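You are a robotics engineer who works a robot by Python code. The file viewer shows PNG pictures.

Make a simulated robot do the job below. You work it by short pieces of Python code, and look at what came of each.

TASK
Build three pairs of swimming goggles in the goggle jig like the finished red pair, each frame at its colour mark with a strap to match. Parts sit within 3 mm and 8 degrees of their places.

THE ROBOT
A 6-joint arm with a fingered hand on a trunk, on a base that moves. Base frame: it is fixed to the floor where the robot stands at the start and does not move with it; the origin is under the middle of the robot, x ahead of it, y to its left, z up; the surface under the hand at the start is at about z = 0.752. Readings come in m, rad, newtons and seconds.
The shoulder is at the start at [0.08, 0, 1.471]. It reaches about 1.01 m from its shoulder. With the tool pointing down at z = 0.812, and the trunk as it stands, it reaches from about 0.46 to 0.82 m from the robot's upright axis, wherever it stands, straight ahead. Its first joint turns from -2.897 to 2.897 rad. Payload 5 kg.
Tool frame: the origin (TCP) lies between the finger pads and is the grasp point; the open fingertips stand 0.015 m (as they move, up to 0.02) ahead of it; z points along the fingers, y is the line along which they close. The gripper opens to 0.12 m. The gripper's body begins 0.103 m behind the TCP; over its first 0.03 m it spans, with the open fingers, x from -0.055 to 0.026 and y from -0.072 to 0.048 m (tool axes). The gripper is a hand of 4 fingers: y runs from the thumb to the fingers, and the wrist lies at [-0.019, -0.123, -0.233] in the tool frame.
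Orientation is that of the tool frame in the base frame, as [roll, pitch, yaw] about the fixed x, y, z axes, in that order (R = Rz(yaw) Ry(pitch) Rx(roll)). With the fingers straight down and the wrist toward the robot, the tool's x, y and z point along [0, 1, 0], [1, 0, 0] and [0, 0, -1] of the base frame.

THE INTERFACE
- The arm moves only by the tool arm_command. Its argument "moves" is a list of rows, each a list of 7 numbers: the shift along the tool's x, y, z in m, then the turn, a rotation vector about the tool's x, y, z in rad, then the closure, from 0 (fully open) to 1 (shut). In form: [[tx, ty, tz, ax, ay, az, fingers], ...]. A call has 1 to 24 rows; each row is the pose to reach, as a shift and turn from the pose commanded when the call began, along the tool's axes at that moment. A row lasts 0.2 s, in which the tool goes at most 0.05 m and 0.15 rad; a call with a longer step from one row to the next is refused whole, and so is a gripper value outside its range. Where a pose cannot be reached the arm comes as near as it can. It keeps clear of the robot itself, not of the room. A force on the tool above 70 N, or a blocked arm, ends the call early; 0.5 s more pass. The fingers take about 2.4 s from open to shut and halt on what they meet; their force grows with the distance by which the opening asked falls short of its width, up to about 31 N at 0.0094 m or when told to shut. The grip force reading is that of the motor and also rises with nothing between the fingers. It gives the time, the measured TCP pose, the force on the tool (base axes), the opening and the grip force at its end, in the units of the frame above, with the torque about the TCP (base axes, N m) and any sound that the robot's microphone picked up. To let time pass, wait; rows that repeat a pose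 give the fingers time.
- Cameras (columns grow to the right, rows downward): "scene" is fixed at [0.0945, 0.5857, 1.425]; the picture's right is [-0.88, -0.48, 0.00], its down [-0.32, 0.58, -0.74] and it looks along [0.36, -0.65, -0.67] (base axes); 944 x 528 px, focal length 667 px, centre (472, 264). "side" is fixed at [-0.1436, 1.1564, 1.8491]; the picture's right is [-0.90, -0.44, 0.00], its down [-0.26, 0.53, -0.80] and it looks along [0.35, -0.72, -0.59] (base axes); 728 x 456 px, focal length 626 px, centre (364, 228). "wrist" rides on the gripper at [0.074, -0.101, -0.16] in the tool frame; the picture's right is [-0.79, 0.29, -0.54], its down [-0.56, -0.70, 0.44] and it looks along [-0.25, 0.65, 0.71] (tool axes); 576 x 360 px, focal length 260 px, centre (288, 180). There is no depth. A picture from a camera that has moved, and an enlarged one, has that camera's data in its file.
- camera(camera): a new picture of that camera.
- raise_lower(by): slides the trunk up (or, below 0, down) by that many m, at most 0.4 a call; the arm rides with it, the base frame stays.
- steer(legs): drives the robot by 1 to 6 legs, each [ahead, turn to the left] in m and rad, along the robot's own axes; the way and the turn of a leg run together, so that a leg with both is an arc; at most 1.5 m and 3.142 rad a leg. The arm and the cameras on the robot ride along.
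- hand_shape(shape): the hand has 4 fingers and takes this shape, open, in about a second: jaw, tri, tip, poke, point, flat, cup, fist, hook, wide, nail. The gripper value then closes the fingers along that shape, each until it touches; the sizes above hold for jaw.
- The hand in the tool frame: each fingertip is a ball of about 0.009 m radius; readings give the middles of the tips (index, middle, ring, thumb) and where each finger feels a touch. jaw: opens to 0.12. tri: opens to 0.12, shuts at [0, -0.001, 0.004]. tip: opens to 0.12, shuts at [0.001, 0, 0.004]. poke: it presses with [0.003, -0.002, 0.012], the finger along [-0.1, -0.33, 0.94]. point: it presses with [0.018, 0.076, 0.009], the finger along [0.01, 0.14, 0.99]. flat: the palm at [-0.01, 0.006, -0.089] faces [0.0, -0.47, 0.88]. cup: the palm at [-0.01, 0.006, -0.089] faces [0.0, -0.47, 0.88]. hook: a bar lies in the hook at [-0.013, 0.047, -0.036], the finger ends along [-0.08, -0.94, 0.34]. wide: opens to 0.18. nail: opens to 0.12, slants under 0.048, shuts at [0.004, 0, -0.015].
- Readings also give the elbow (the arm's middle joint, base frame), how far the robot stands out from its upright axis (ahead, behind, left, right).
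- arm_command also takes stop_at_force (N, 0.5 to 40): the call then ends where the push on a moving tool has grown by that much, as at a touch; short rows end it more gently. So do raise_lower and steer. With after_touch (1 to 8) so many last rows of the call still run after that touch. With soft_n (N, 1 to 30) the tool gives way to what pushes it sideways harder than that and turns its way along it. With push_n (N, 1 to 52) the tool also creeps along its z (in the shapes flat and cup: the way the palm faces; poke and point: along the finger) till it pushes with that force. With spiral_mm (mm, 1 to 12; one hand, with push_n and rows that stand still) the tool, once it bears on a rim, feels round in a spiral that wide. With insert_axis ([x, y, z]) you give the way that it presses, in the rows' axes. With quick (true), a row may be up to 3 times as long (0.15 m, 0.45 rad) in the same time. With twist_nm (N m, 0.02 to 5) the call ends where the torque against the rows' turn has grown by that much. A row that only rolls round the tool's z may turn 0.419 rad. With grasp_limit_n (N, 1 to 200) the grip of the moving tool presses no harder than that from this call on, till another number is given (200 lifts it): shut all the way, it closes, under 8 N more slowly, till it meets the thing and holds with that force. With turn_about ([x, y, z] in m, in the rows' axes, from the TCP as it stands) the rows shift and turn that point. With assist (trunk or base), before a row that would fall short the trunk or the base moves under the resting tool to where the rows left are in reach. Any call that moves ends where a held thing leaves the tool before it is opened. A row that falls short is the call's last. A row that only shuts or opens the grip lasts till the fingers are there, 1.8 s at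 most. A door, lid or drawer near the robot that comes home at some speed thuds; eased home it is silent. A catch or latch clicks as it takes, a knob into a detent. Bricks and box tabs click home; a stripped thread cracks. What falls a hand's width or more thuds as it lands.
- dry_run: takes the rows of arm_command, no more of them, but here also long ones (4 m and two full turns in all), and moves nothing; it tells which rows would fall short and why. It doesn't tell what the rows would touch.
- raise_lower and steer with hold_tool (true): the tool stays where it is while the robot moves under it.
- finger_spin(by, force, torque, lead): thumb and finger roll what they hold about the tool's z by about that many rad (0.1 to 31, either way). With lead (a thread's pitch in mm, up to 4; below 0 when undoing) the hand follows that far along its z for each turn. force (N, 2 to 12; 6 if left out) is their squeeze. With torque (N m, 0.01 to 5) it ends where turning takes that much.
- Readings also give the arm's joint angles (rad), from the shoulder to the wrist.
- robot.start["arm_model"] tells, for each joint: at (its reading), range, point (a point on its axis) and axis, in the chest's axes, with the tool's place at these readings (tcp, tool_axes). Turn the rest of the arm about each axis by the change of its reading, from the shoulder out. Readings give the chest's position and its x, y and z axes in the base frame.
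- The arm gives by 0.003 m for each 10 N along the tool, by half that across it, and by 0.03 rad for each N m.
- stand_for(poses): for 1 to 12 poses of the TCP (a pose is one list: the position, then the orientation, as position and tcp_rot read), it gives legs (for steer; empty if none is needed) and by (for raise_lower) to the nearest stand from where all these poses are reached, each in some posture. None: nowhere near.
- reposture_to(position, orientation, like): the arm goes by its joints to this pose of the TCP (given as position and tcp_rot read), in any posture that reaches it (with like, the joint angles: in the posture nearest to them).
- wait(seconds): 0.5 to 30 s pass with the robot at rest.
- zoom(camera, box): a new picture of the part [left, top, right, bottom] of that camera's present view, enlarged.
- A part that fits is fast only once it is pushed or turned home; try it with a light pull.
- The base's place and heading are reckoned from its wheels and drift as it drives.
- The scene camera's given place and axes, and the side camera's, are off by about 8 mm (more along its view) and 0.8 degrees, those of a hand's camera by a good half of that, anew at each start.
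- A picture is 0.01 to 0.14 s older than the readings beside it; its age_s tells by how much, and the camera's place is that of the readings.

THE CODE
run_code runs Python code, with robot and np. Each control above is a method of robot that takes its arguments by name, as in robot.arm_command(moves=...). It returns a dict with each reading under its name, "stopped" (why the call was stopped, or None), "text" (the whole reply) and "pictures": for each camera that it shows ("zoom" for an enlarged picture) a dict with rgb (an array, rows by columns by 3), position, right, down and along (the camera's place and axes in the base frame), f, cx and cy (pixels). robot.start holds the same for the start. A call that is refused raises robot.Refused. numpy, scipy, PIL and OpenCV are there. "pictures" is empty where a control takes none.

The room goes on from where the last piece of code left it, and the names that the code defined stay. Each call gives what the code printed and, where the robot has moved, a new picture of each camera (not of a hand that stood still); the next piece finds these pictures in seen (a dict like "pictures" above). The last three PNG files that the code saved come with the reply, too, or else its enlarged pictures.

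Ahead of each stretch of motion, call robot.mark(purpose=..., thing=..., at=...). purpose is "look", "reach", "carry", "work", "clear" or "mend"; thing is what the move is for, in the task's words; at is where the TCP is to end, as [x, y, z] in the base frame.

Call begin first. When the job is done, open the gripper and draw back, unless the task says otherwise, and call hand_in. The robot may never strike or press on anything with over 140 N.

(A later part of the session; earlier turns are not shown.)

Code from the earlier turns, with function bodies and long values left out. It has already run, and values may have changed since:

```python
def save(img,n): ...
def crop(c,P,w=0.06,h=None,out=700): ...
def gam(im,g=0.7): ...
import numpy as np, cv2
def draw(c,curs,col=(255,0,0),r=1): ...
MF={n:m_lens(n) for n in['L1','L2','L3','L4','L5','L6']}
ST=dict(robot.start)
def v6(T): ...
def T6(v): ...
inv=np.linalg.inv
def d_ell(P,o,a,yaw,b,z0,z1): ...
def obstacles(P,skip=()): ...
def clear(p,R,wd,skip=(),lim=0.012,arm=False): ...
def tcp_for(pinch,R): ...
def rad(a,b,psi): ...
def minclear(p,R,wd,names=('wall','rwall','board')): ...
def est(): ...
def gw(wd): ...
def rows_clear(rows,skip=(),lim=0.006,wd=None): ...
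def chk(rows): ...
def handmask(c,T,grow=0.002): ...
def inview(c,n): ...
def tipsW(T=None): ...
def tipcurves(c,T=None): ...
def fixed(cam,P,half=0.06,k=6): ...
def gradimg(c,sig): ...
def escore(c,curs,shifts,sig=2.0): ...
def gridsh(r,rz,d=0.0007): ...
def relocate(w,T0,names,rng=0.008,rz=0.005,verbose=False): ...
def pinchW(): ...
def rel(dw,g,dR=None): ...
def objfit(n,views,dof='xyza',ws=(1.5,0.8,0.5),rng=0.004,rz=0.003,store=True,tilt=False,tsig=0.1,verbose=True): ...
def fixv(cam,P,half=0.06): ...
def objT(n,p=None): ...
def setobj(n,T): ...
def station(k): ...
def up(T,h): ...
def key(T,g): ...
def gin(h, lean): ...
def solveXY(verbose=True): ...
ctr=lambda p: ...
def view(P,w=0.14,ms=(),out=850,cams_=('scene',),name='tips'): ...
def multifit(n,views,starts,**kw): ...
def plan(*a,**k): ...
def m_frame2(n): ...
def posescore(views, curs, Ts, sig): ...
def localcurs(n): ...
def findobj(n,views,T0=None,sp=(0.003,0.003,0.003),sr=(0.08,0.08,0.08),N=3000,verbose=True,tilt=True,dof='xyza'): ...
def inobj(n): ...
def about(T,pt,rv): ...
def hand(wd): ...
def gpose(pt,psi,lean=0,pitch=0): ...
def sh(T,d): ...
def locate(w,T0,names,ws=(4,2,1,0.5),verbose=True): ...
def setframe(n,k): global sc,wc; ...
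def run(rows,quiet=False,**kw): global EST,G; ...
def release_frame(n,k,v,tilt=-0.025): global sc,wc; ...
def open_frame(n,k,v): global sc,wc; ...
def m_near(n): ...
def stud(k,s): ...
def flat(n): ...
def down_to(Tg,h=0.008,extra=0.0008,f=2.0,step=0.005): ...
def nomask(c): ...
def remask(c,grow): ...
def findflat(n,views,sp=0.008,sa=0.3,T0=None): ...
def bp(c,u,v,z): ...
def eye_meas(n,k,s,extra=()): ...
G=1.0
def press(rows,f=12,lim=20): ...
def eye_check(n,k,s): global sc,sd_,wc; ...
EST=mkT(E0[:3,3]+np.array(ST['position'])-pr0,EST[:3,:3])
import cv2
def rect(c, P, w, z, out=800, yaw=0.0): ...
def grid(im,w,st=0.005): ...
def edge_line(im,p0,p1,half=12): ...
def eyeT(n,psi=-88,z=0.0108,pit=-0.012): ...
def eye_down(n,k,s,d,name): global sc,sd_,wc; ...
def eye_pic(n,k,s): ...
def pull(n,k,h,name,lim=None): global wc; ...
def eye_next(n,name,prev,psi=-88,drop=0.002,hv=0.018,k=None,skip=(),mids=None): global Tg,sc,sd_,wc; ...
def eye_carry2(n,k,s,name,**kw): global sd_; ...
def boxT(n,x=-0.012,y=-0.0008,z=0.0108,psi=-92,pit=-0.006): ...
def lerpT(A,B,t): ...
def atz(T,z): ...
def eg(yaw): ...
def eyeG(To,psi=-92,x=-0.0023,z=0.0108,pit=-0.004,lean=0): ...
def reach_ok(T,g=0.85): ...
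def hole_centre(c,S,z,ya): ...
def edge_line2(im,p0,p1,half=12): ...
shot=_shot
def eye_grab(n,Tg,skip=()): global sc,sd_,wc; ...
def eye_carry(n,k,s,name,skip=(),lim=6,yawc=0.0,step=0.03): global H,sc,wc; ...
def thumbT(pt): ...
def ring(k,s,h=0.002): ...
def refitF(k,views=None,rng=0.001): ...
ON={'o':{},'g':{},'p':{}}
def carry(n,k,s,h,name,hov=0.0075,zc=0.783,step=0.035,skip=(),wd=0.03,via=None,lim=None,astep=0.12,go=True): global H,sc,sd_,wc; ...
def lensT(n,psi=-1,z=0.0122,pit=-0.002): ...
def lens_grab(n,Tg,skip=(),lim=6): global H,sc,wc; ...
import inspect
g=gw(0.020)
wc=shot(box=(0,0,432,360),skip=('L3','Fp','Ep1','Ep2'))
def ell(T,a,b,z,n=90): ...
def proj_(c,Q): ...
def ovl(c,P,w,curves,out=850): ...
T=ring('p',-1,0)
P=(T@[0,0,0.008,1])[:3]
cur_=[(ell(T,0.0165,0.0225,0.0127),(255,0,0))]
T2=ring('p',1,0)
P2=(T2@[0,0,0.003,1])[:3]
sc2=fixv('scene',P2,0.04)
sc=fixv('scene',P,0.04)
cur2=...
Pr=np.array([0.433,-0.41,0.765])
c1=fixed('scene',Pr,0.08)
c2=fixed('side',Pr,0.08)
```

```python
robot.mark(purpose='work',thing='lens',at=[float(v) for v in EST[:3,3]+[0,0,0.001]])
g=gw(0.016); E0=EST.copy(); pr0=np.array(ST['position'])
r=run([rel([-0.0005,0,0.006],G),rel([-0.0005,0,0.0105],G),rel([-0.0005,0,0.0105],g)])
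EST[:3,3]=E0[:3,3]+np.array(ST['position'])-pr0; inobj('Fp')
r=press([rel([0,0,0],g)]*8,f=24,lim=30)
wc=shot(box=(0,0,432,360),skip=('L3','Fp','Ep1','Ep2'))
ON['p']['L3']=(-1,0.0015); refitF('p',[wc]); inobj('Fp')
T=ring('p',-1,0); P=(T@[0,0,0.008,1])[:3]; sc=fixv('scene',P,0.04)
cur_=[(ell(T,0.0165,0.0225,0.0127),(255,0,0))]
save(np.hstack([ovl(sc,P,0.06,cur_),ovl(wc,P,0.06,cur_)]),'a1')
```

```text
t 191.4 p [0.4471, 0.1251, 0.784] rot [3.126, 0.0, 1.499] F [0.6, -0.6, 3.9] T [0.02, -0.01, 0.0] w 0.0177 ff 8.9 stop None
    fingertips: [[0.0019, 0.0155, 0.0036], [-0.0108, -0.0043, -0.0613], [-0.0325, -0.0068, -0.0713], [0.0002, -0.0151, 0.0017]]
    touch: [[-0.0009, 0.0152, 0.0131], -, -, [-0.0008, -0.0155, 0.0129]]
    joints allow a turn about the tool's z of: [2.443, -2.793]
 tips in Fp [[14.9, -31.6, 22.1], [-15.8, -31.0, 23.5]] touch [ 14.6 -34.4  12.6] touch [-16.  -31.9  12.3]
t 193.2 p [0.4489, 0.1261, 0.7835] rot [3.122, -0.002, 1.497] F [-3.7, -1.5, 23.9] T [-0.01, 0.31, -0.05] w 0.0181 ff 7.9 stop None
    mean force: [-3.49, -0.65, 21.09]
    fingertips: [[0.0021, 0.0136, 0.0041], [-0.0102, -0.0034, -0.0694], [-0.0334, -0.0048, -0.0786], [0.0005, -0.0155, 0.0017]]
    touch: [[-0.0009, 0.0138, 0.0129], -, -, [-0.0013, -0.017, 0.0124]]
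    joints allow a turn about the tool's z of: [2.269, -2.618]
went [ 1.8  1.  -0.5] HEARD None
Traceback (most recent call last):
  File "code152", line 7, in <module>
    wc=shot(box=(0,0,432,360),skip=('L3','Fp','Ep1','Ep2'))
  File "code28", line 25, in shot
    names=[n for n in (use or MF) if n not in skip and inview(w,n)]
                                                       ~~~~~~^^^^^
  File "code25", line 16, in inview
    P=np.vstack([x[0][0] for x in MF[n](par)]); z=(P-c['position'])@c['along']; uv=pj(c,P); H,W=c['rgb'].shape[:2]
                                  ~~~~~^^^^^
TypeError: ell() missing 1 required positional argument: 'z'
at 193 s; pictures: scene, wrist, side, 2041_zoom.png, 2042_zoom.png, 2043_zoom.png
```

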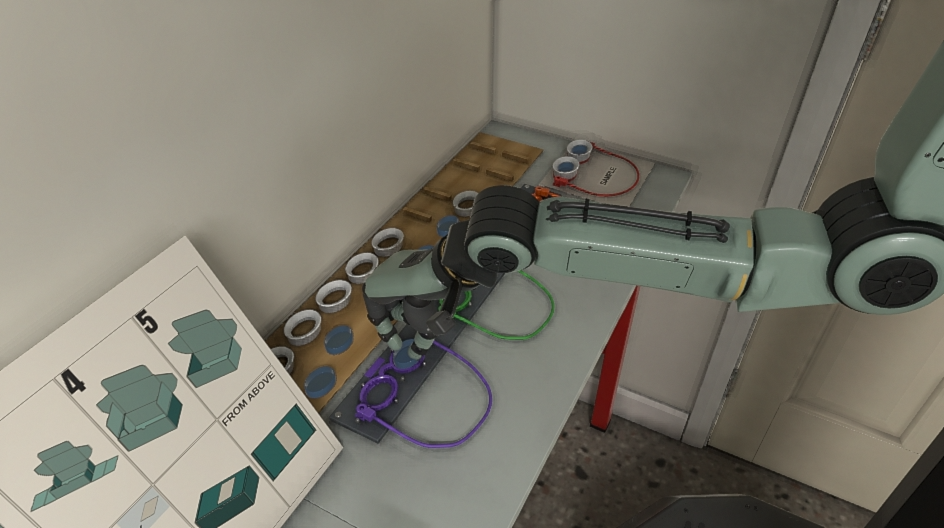

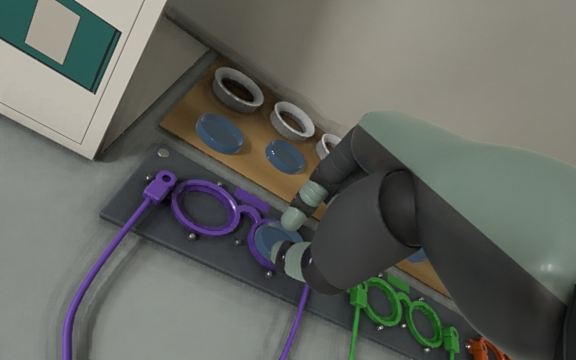

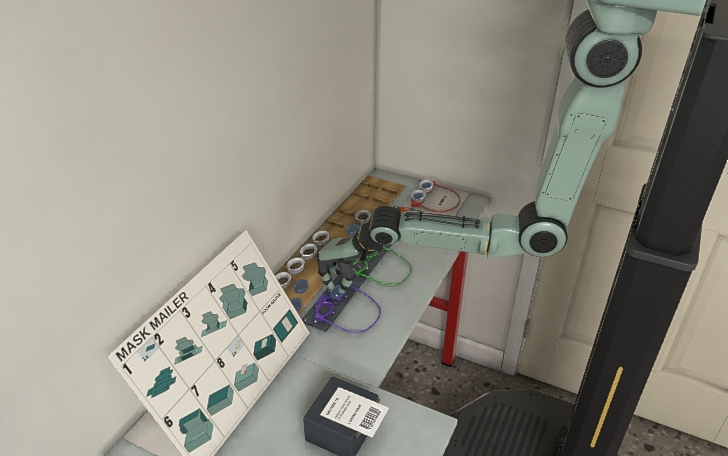

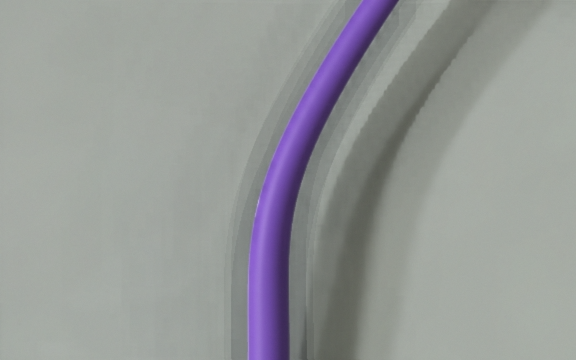

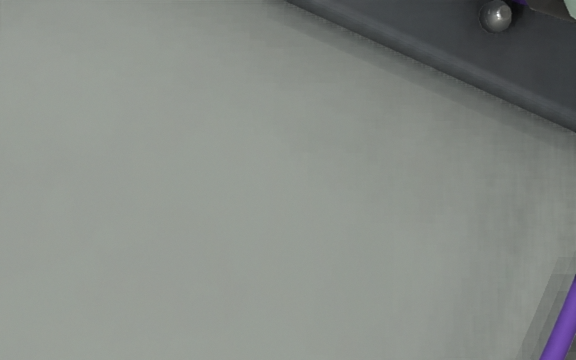

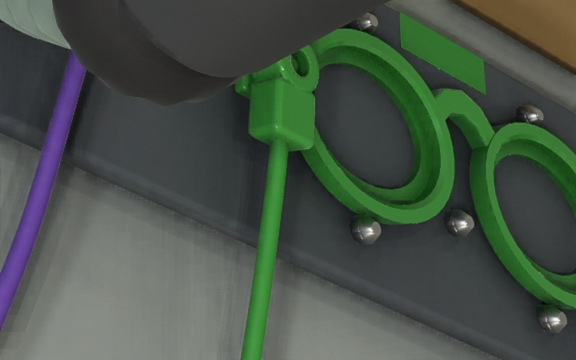

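```python
import linecache,re,dis
ell4=ell
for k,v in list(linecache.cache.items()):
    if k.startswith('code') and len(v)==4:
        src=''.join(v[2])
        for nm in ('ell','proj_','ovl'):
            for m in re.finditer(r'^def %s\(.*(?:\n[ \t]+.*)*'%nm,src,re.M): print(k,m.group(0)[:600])
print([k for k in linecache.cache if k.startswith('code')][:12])
import types
def uses(co,nm): return nm in co.co_names or any(uses(c,nm) for c in co.co_consts if isinstance(c,types.CodeType))
us=[k for k,v in list(globals().items()) if isinstance(v,types.FunctionType) and uses(v.__code__,'ell')]
print(us)
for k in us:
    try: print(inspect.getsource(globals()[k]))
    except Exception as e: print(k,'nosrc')
```

```text
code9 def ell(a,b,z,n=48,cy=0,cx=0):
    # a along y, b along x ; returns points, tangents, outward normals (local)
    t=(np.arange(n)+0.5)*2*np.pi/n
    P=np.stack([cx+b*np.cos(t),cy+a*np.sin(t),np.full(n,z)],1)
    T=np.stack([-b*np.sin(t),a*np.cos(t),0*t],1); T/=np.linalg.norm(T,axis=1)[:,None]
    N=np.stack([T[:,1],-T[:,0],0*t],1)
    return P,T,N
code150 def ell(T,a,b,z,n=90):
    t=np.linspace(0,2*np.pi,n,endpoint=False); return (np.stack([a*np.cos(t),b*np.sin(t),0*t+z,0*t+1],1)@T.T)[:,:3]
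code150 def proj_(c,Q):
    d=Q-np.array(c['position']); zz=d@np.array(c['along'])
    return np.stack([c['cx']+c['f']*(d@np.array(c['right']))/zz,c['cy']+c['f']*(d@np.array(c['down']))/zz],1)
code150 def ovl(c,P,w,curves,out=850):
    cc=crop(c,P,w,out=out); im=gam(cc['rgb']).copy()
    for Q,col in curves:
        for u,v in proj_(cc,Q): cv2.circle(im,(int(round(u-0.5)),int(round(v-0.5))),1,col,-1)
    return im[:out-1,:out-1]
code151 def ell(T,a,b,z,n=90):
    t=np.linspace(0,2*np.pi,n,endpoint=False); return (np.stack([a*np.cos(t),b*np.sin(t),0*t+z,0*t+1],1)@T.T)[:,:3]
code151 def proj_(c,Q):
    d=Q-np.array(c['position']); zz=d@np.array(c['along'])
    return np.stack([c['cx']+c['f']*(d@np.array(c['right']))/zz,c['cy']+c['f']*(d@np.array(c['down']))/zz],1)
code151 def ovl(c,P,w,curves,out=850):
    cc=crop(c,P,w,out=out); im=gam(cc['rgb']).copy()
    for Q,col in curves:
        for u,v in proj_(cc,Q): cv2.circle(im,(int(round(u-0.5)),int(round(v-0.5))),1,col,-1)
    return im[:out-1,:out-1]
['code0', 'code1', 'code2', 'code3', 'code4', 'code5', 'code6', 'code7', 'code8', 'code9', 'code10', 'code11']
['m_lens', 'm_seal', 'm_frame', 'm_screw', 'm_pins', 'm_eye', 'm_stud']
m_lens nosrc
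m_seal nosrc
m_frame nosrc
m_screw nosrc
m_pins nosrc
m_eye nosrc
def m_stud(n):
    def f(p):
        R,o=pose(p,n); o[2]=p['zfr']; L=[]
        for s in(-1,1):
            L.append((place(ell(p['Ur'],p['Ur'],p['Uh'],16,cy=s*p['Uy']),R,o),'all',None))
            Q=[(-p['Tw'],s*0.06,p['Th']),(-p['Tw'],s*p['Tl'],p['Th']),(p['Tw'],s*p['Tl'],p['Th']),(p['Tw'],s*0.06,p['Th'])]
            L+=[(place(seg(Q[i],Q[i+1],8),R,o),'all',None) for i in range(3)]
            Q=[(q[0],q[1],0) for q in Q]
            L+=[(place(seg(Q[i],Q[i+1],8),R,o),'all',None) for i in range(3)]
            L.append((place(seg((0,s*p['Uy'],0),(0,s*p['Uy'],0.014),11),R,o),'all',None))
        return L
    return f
at 193 s; pictures: none, as the robot has not moved
```

```python
def ell(a,b,z,n=48,cy=0,cx=0):
    t=(np.arange(n)+0.5)*2*np.pi/n
    P=np.stack([cx+b*np.cos(t),cy+a*np.sin(t),np.full(n,z)],1)
    T=np.stack([-b*np.sin(t),a*np.cos(t),0*t],1); T/=np.linalg.norm(T,axis=1)[:,None]
    N=np.stack([T[:,1],-T[:,0],0*t],1)
    return P,T,N
def rim(T,b,a,z,n=90):
    t=np.linspace(0,2*np.pi,n,endpoint=False); return (np.stack([b*np.cos(t),a*np.sin(t),0*t+z,0*t+1],1)@T.T)[:,:3]
wc=shot(box=(0,0,432,360),skip=('L3','Fp','Ep1','Ep2'))
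ON['p']['L3']=(-1,0.0015); refitF('p',[wc]); inobj('Fp')
def lenslook(k,s,z=0.0127,name='a1'):
    global sc
    T=ring(k,s,0); P=(T@[0,0,0.008,1])[:3]; sc=fixv('scene',P,0.04)
    cu=[(rim(T,0.0165,0.0225,z),(255,0,0))]
    save(np.hstack([ovl(sc,P,0.07,cu),ovl(wc,P,0.07,cu)]),name)
lenslook('p',-1,name='a0')
def runE(rows,**kw):
    E0=EST.copy(); pr0=np.array(ST['position']); r=run(rows,**kw); EST[:3,3]=E0[:3,3]+np.array(ST['position'])-pr0; return r
robot.mark(purpose='work',thing='lens',at=[float(v) for v in EST[:3,3]+[0,0,-0.005]])
g=gw(0.038)
r=runE([rel([0,0,0.006],G),rel([0,0,0.011],G),rel([0,0,0.011],g)])
wc=shot(box=(0,0,432,360),skip=('L3','Fp','Ep1','Ep2')); refitF('p',[wc]); inobj('Fp')
lenslook('p',-1)
```

```text
shot n 340 mad 0.050 inl 1.00 sd [0.1 0.1 0.1 0.3 0.3 0.2] | vs reading [-0.4 -1.8  1.4] [-1.2 -0.6 -1.5] | vs expected [-0.5 -0.6  0.1] [-1.2 -0.6 -1.5]
Fp n 115 mad 0.073 inl 0.97 x=0.4478(-0.0,sd0.0) y=0.1560(-0.2,sd0.0) a=0.0016(-0.1,sd0.7)
 tips in Fp [[14.4, -30.6, 21.3], [-14.8, -30.0, 23.1]] touch [ 14.6 -33.6  12.5] touch [-16.2 -31.7  12.4]
t 194.7 p [0.445, 0.124, 0.7839] rot [3.126, 0.001, 1.499] F [0.5, 0.2, 0.7] T [0.0, 0.04, 0.0] w 0.0397 ff 0.1 stop None
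    fingertips: [[0.0001, 0.0282, 0.0052], [-0.0124, -0.0051, -0.0558], [-0.0326, -0.0078, -0.0662], [0.0004, -0.0301, 0.0038]]
    joints allow a turn about the tool's z of: [2.443, -2.967]
shot n 338 mad 0.048 inl 1.00 sd [0.1 0.1 0.1 0.3 0.3 0.2] | vs reading [ 2.1 -0.3  0.5] [-1.6 -0.8 -2.6] | vs expected [ 2.5  1.5 -1. ] [-3.1  4.   0.9]
Fp n 113 mad 0.068 inl 0.97 x=0.4471(-0.7,sd0.0) y=0.1558(-0.2,sd0.0) a=-0.0023(-3.9,sd0.8)
 tips in Fp [[28.3, -34.1, 19.8], [-29.8, -29.6, 20.3]]
at 195 s; pictures: scene, wrist, side, a0.png, a1.png
```

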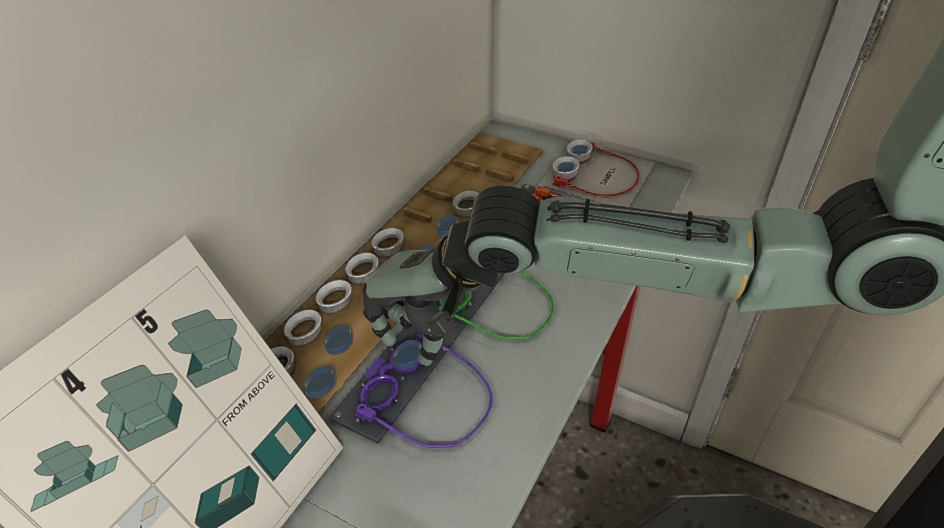

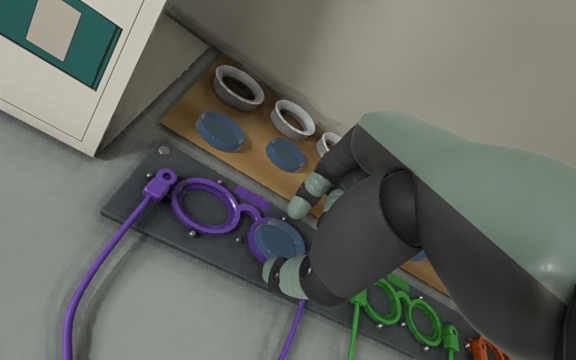

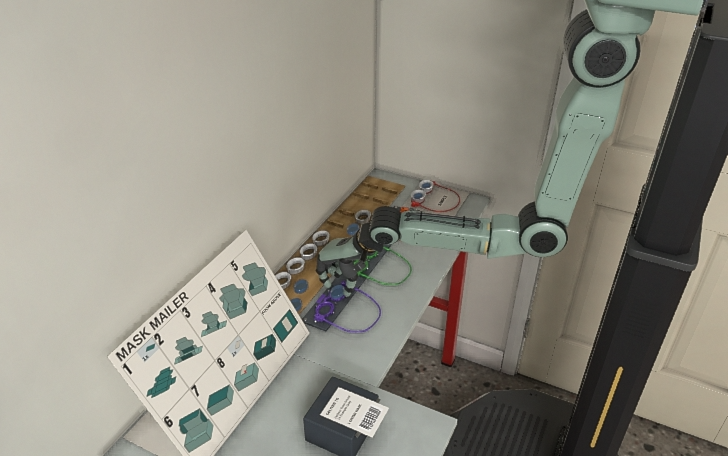

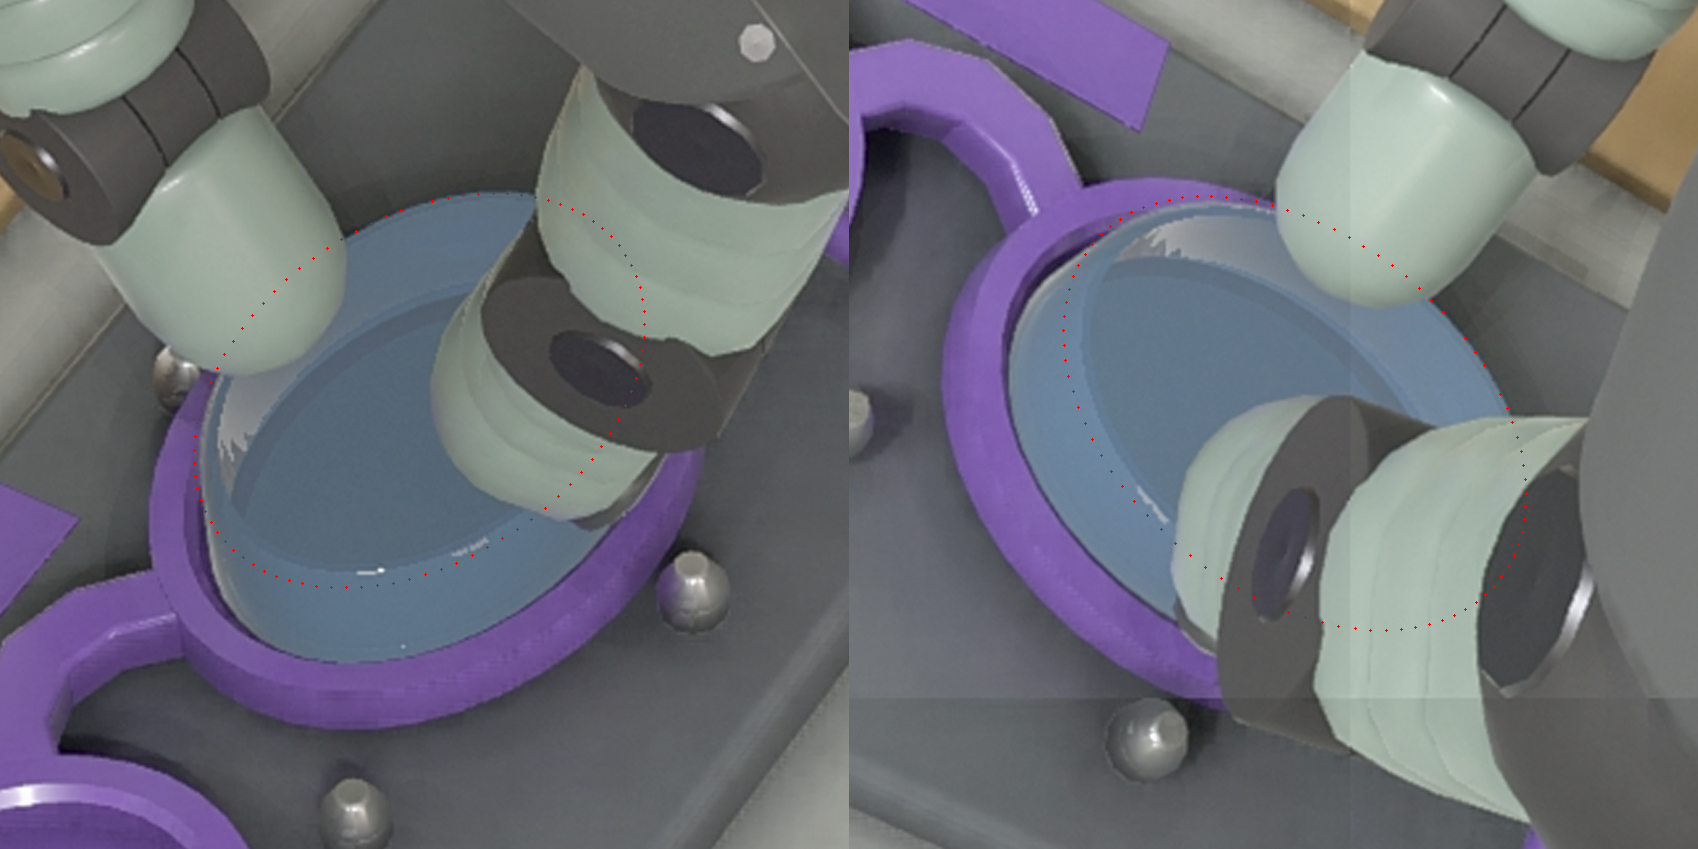

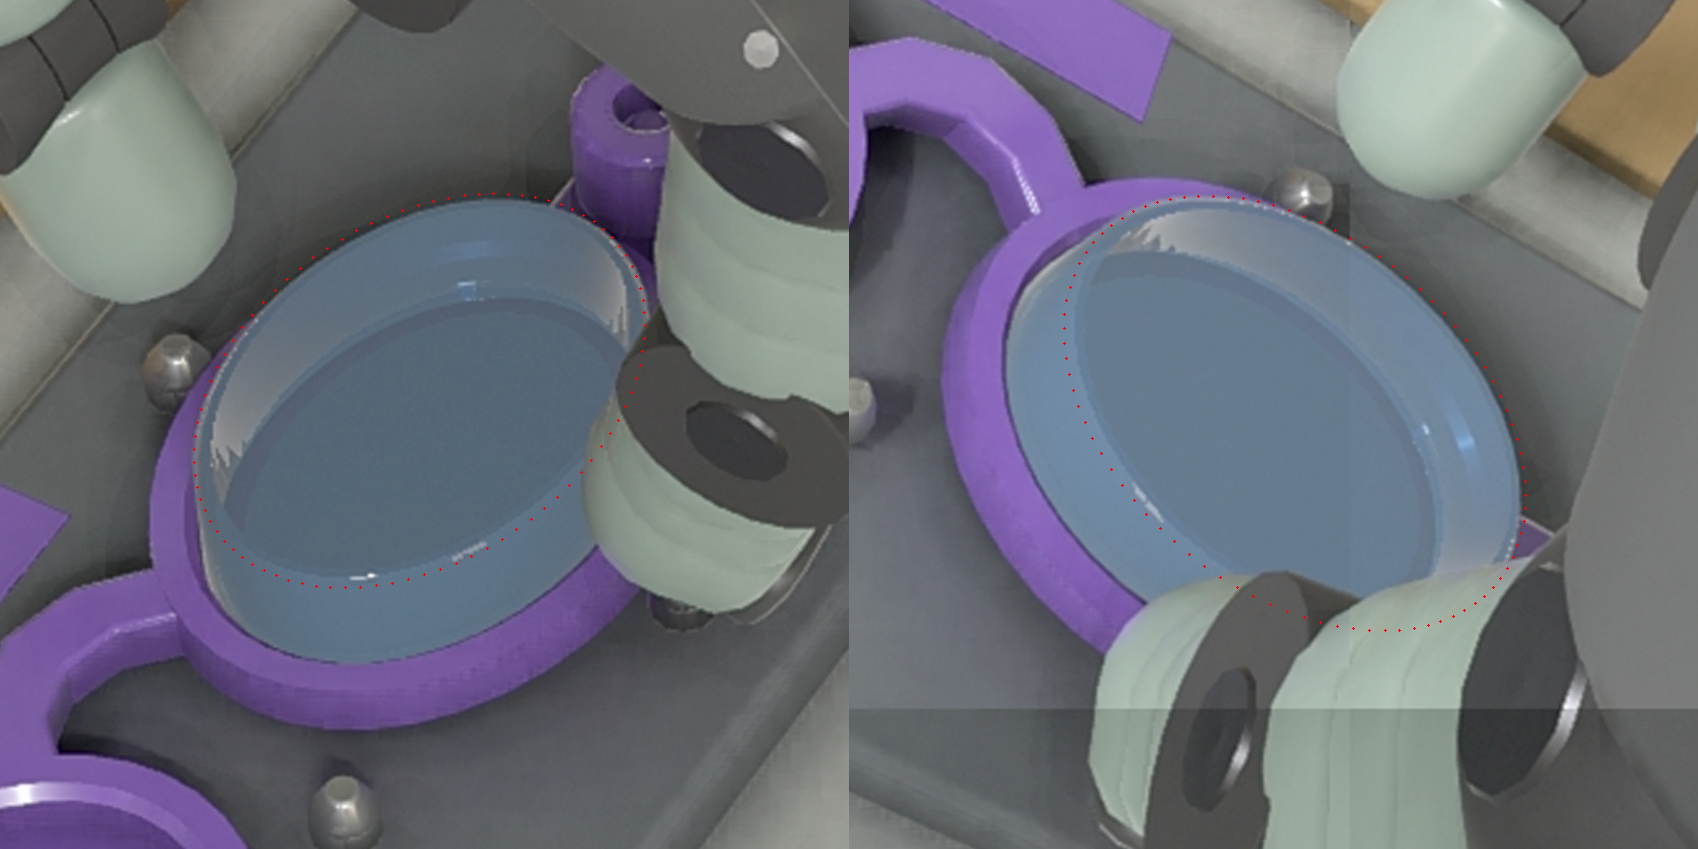

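```python
def lens_reach(n,psi=-1,wd=0.040,zt=0.797,go=True,via=(),hov=0.021):
    global wc,sc
    Tg=lensT(n,psi=psi,pit=-0.01); Th=up(Tg,hov); g=gw(wd); d=np.linalg.norm((Th[:3,3]-EST[:3,3])[:2])
    z1=max(zt,EST[2,3])
    keys=[key(atz(EST,max(EST[2,3]+0.002,zt-0.004)),G),key(atz(lerpT(EST,Th,min(0.3,0.015/d)),z1),G)]+[key(T,g) for T in via]+[key(atz(lerpT(EST,Th,1-min(0.3,0.015/d)),zt),g),key(Th,g)]
    rows=plan(keys,step=0.035,astep=0.12,rnd=0.005); ok=chk(rows); print(len(rows),ok); rows_clear(rows,lim=0.004)
    print('at grasp:',clear(Tg[:3,3],Tg[:3,:3],wd,skip=(n,),lim=0.008))
    if not(ok and go): return
    robot.mark(purpose='reach',thing='lens',at=[float(v) for v in Tg[:3,3]])
    run(rows); wc=shot(box=(0,0,432,360),skip=(n,)); P=objT(n)[:3,3]; sc=fixv('scene',P,0.06)
    objfit(n,[wc,sc],rng=0.001,rz=0,ws=(0.8,0.5),dof='xya'); inobj(n)
    view(P,0.1,[MF[n]],cams_=(sc,))
for psi in (-1,-12): lens_reach('L1',psi,go=False)
```

```text
6 True
at grasp: surf/nail:-2.9 S1/idx:2.2
6 True
at grasp: surf/nail:-2.9 S1/idx:4.4
at 195 s; pictures: scene, wrist, side
```

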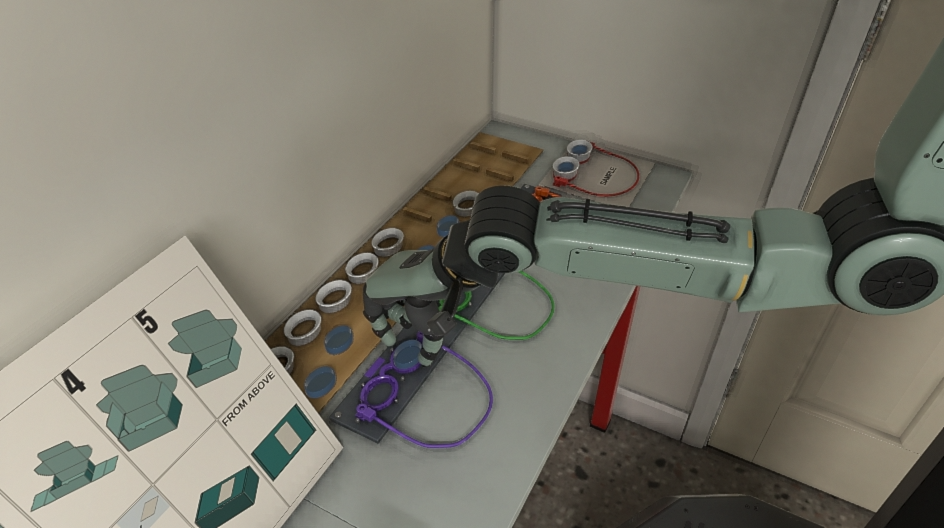

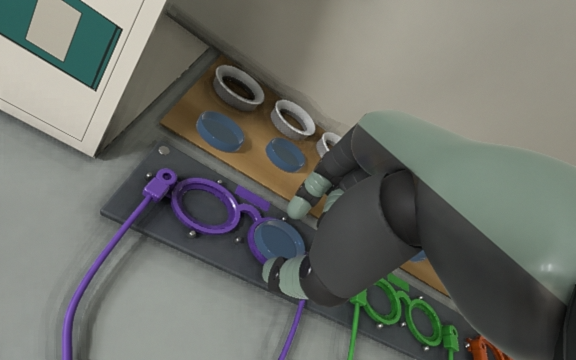

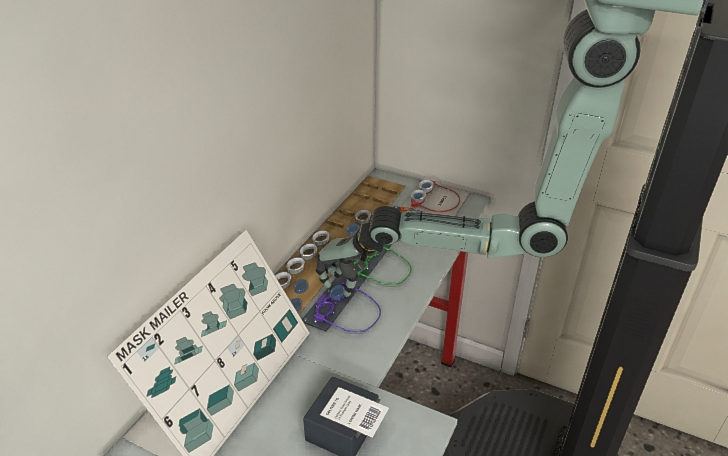

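```python
lens_reach('L1',-8)
```

```text
6 True
at grasp: surf/nail:-2.9 S1/idx:3.5
t 196.4 p [0.5223, 0.2096, 0.7904] rot [3.135, 0.0, 1.419] F [0.0, 0.4, 0.0] T [0.04, 0.01, -0.02] w 0.0413 ff 0.1 stop None
    fingertips: [[0.0006, 0.0289, 0.0056], [-0.0124, -0.0051, -0.0558], [-0.0323, -0.0076, -0.0641], [0.0004, -0.0301, 0.0038]]
    joints allow a turn about the tool's z of: [1.222, -1.92]
shot n 158 mad 0.044 inl 0.99 sd [0.2 0.1 0.2 0.5 0.9 0.4] | vs reading [-0.8  0.9  2.1] [-2.  -2.5 -3. ] | vs expected [-1.2  1.  -0. ] [-1.5  0.8  5.8]
L1 n 50 mad 0.035 inl 1.00 x=0.5228(+0.1,sd0.0) y=0.2097(+0.1,sd0.0) a=-0.0125(+8.5,sd7.2)
 tips in L1 [[27.4, -2.8, 31.8], [-31.1, 5.3, 33.1]]
at 196 s; pictures: scene, wrist, side, tips.png
```

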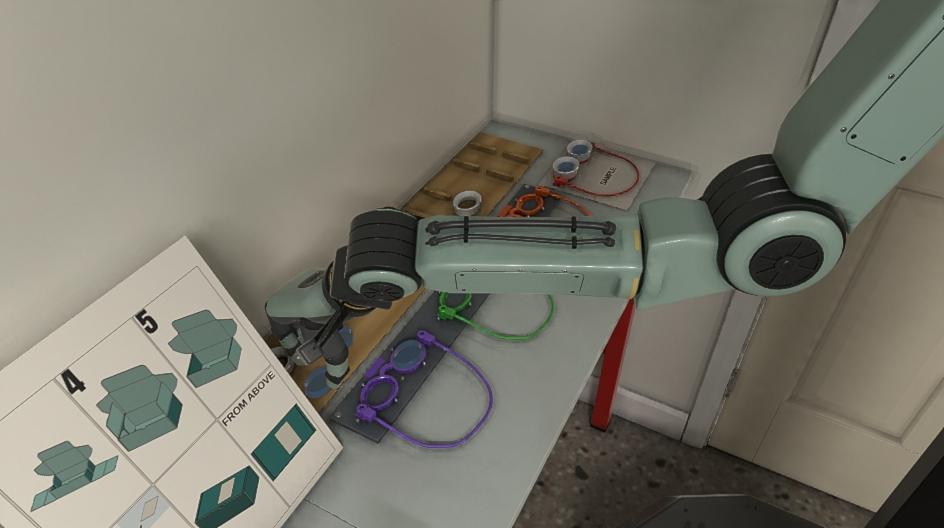

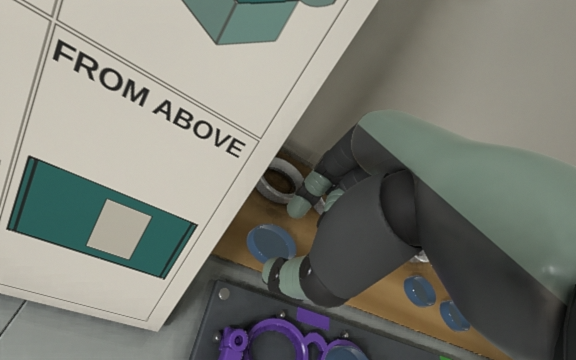

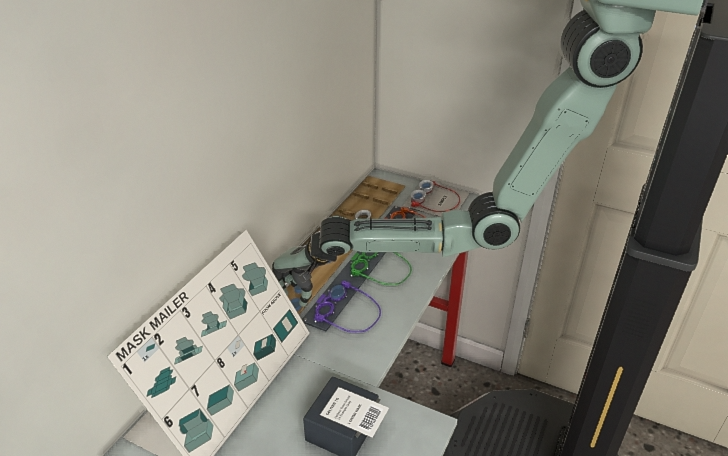

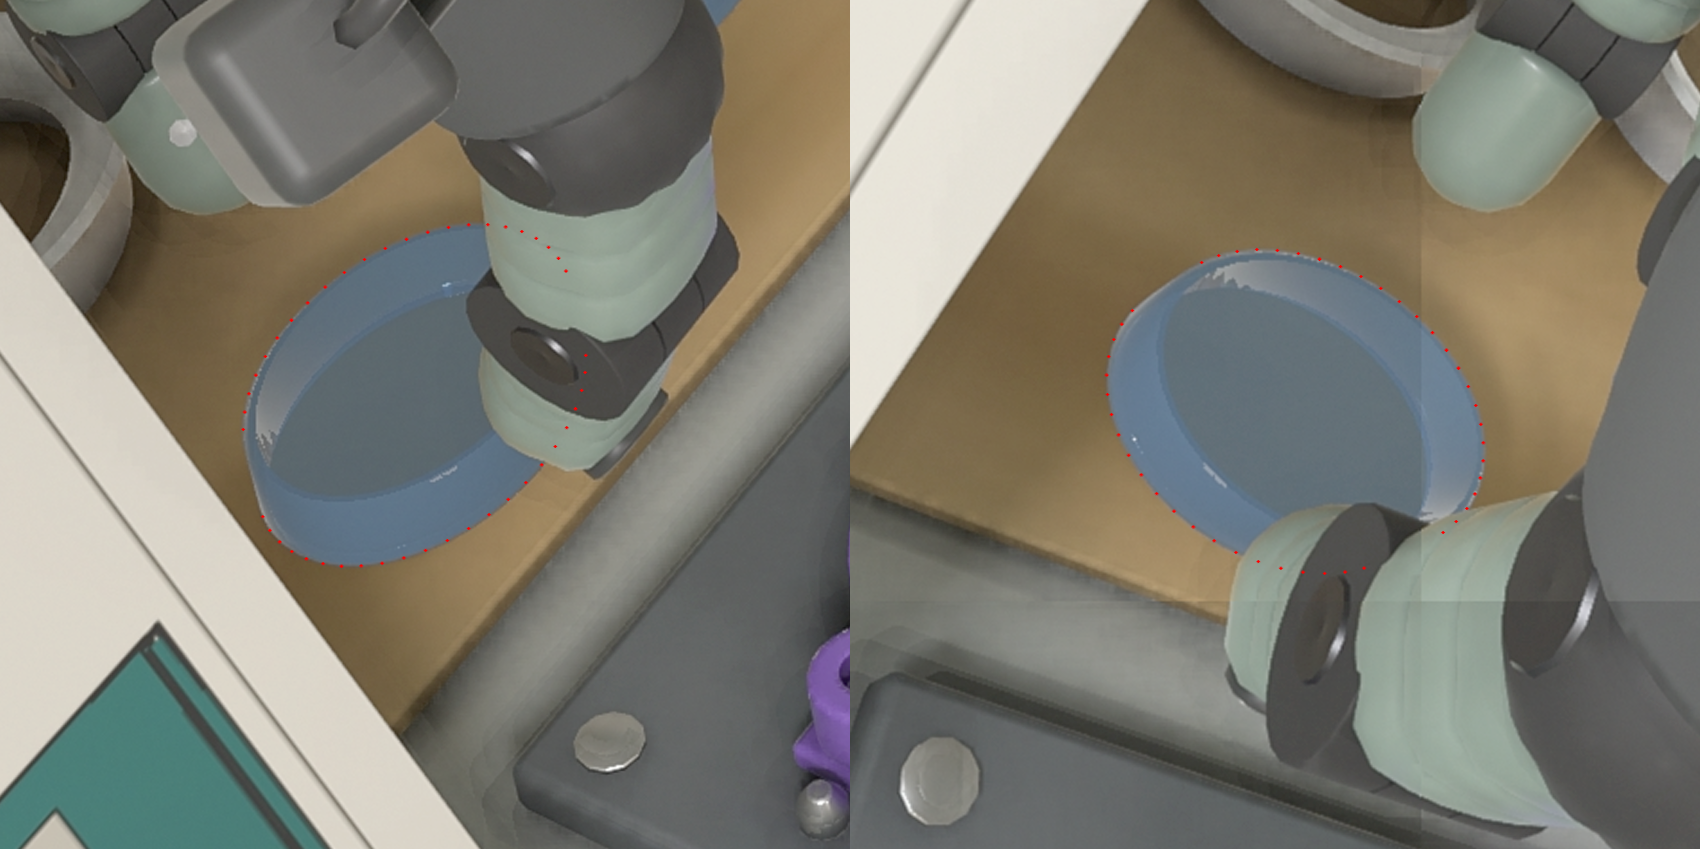

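```python
Tg=lensT('L1',psi=-8,pit=-0.01)
lens_grab('L1',Tg)
```

```text
t 198.2 p [0.5225, 0.2095, 0.7687] rot [3.133, -0.002, 1.419] F [0.7, 0.6, -0.1] T [0.03, -0.03, 0.0] w 0.0415 ff 0.1 stop stopped in row 6: the force on the tool changed by as much as was asked; the commanded pose now lies on the row's line, as far along as the tool got
    fingertips: [[0.0006, 0.0289, 0.0056], [-0.0124, -0.0051, -0.0558], [-0.0323, -0.0076, -0.0641], [0.0004, -0.0301, 0.0038]]
    joints allow a turn about the tool's z of: [1.047, -1.745]
    stopped in row 6: the force on the tool changed by as much as was asked; the commanded pose now lies on the row's line, as far along as the tool got
t 199.9 p [0.5224, 0.2093, 0.7688] rot [3.133, -0.002, 1.419] F [1.1, -0.3, 0.8] T [-0.01, -0.06, 0.02] w 0.0302 ff 6.0 stop None
    mean force: [0.65, -0.09, 1.86]
    fingertips: [[0.0015, 0.0247, 0.0046], [-0.0108, -0.0041, -0.0615], [-0.0332, -0.0082, -0.0717], [-0.0002, -0.0238, 0.003]]
    touch: [[0.0022, 0.0184, 0.0085], -, -, [-0.0005, -0.0153, 0.0036]]
    joints allow a turn about the tool's z of: [1.047, -1.745]
shot n 139 mad 0.053 inl 0.98 sd [0.2 0.1 0.2 0.5 1.  0.5] | vs reading [ 0.6 -0.7  2.3] [-3.9 -2.  -3.5] | vs expected [ 1.5 -1.6  0.2] [-3.9 -2.  -3.5]
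L1 n 23 mad 0.043 inl 1.00 x=0.5247(+1.9,sd0.1) y=0.2093(-0.4,sd0.1) a=0.0322(+44.7,sd10.3)
 tips in L1 [[22.9, -3.8, 11.5], [-25.1, 3.6, 12.5]] touch [16.9 -2.   7.5] touch [-16.8   1.7  12. ]
at 200 s; pictures: scene, wrist, side, tips.png
```

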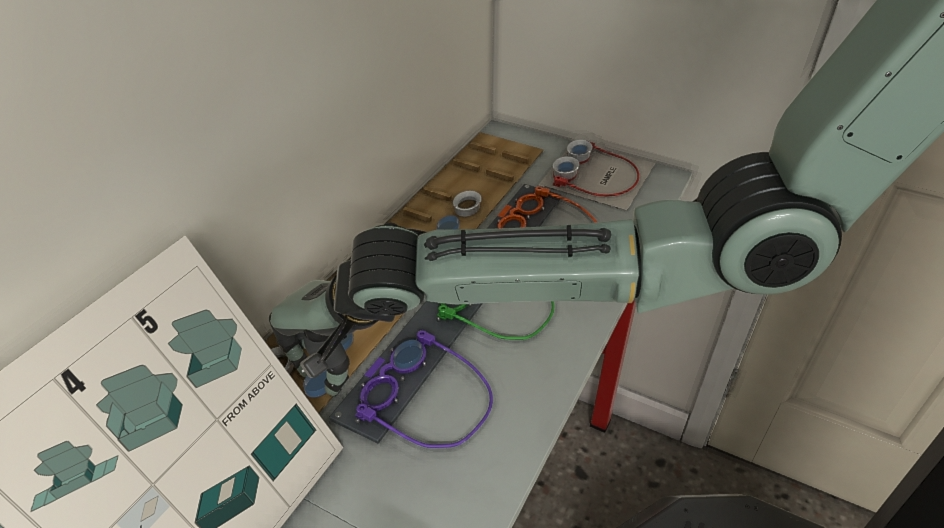

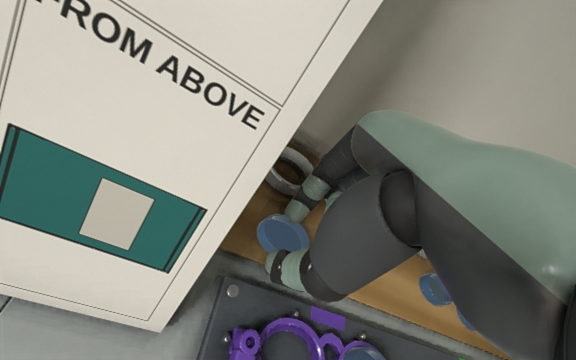

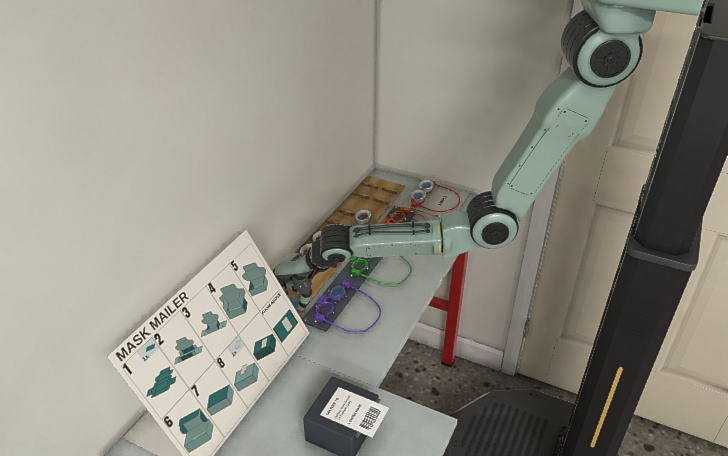

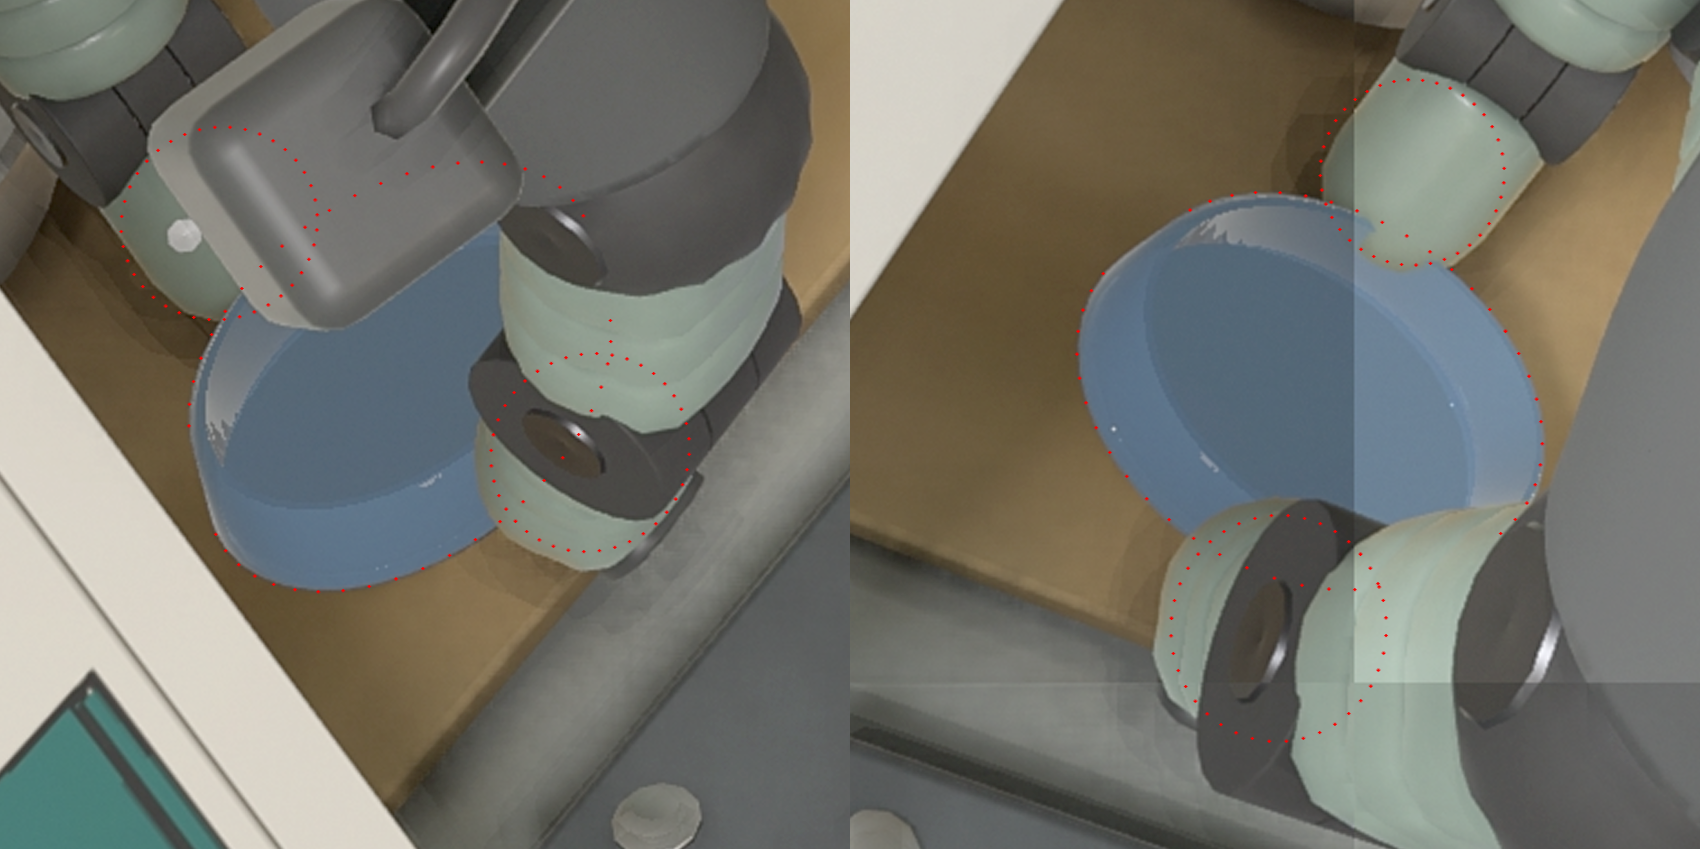

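```python
src=inspect.getsource(carry)
src=src.replace('def carry(','def lcarry(').split("    findobj(")[0]+"""    T=objT(n); inobj(n)
    cu=[(rim(T,0.0165,0.0225,0.011),(255,0,0)),(rim(T,0.0165,0.0225,0.0003),(255,255,0))]
    save(np.hstack([ovl(sc,P,0.08,cu),ovl(wc,P,0.08,cu)]),'a1')
    return r
"""
exec(src)
r=lcarry('L1','p',1,0.0015,'lens')
```

```text
5 True
t 201.3 p [0.4448, 0.1896, 0.7813] rot [3.129, -0.001, 1.388] F [0.3, 0.3, -0.1] T [-0.02, -0.01, -0.03] w 0.0301 ff 6.2 stop None
    fingertips: [[0.0008, 0.0227, 0.0056], [-0.0112, -0.0029, -0.0686], [-0.0334, -0.0059, -0.0778], [-0.0002, -0.0238, 0.003]]
    touch: [[0.002, 0.017, 0.0047], -, -, [0.0004, -0.0159, 0.0033]]
    joints allow a turn about the tool's z of: [1.92, -2.793]
shot n 221 mad 0.049 inl 0.97 sd [0.1 0.1 0.1 0.4 0.4 0.2] | vs reading [ 0.8 -1.3  2.4] [ 0.2 -0.8 -0.7] | vs expected [ 0.1  0.2 -0.9] [ 2.4 -2.7  6.3]
pred [0.2 0.2 6.6]
 tips in L1 [[20.8, -4.1, 10.4], [-25.1, 3.6, 12.5]] touch [15.4 -1.9 11.3] touch [-17.2   2.7  12.3]
at 201 s; pictures: scene, wrist, side, a1.png
```

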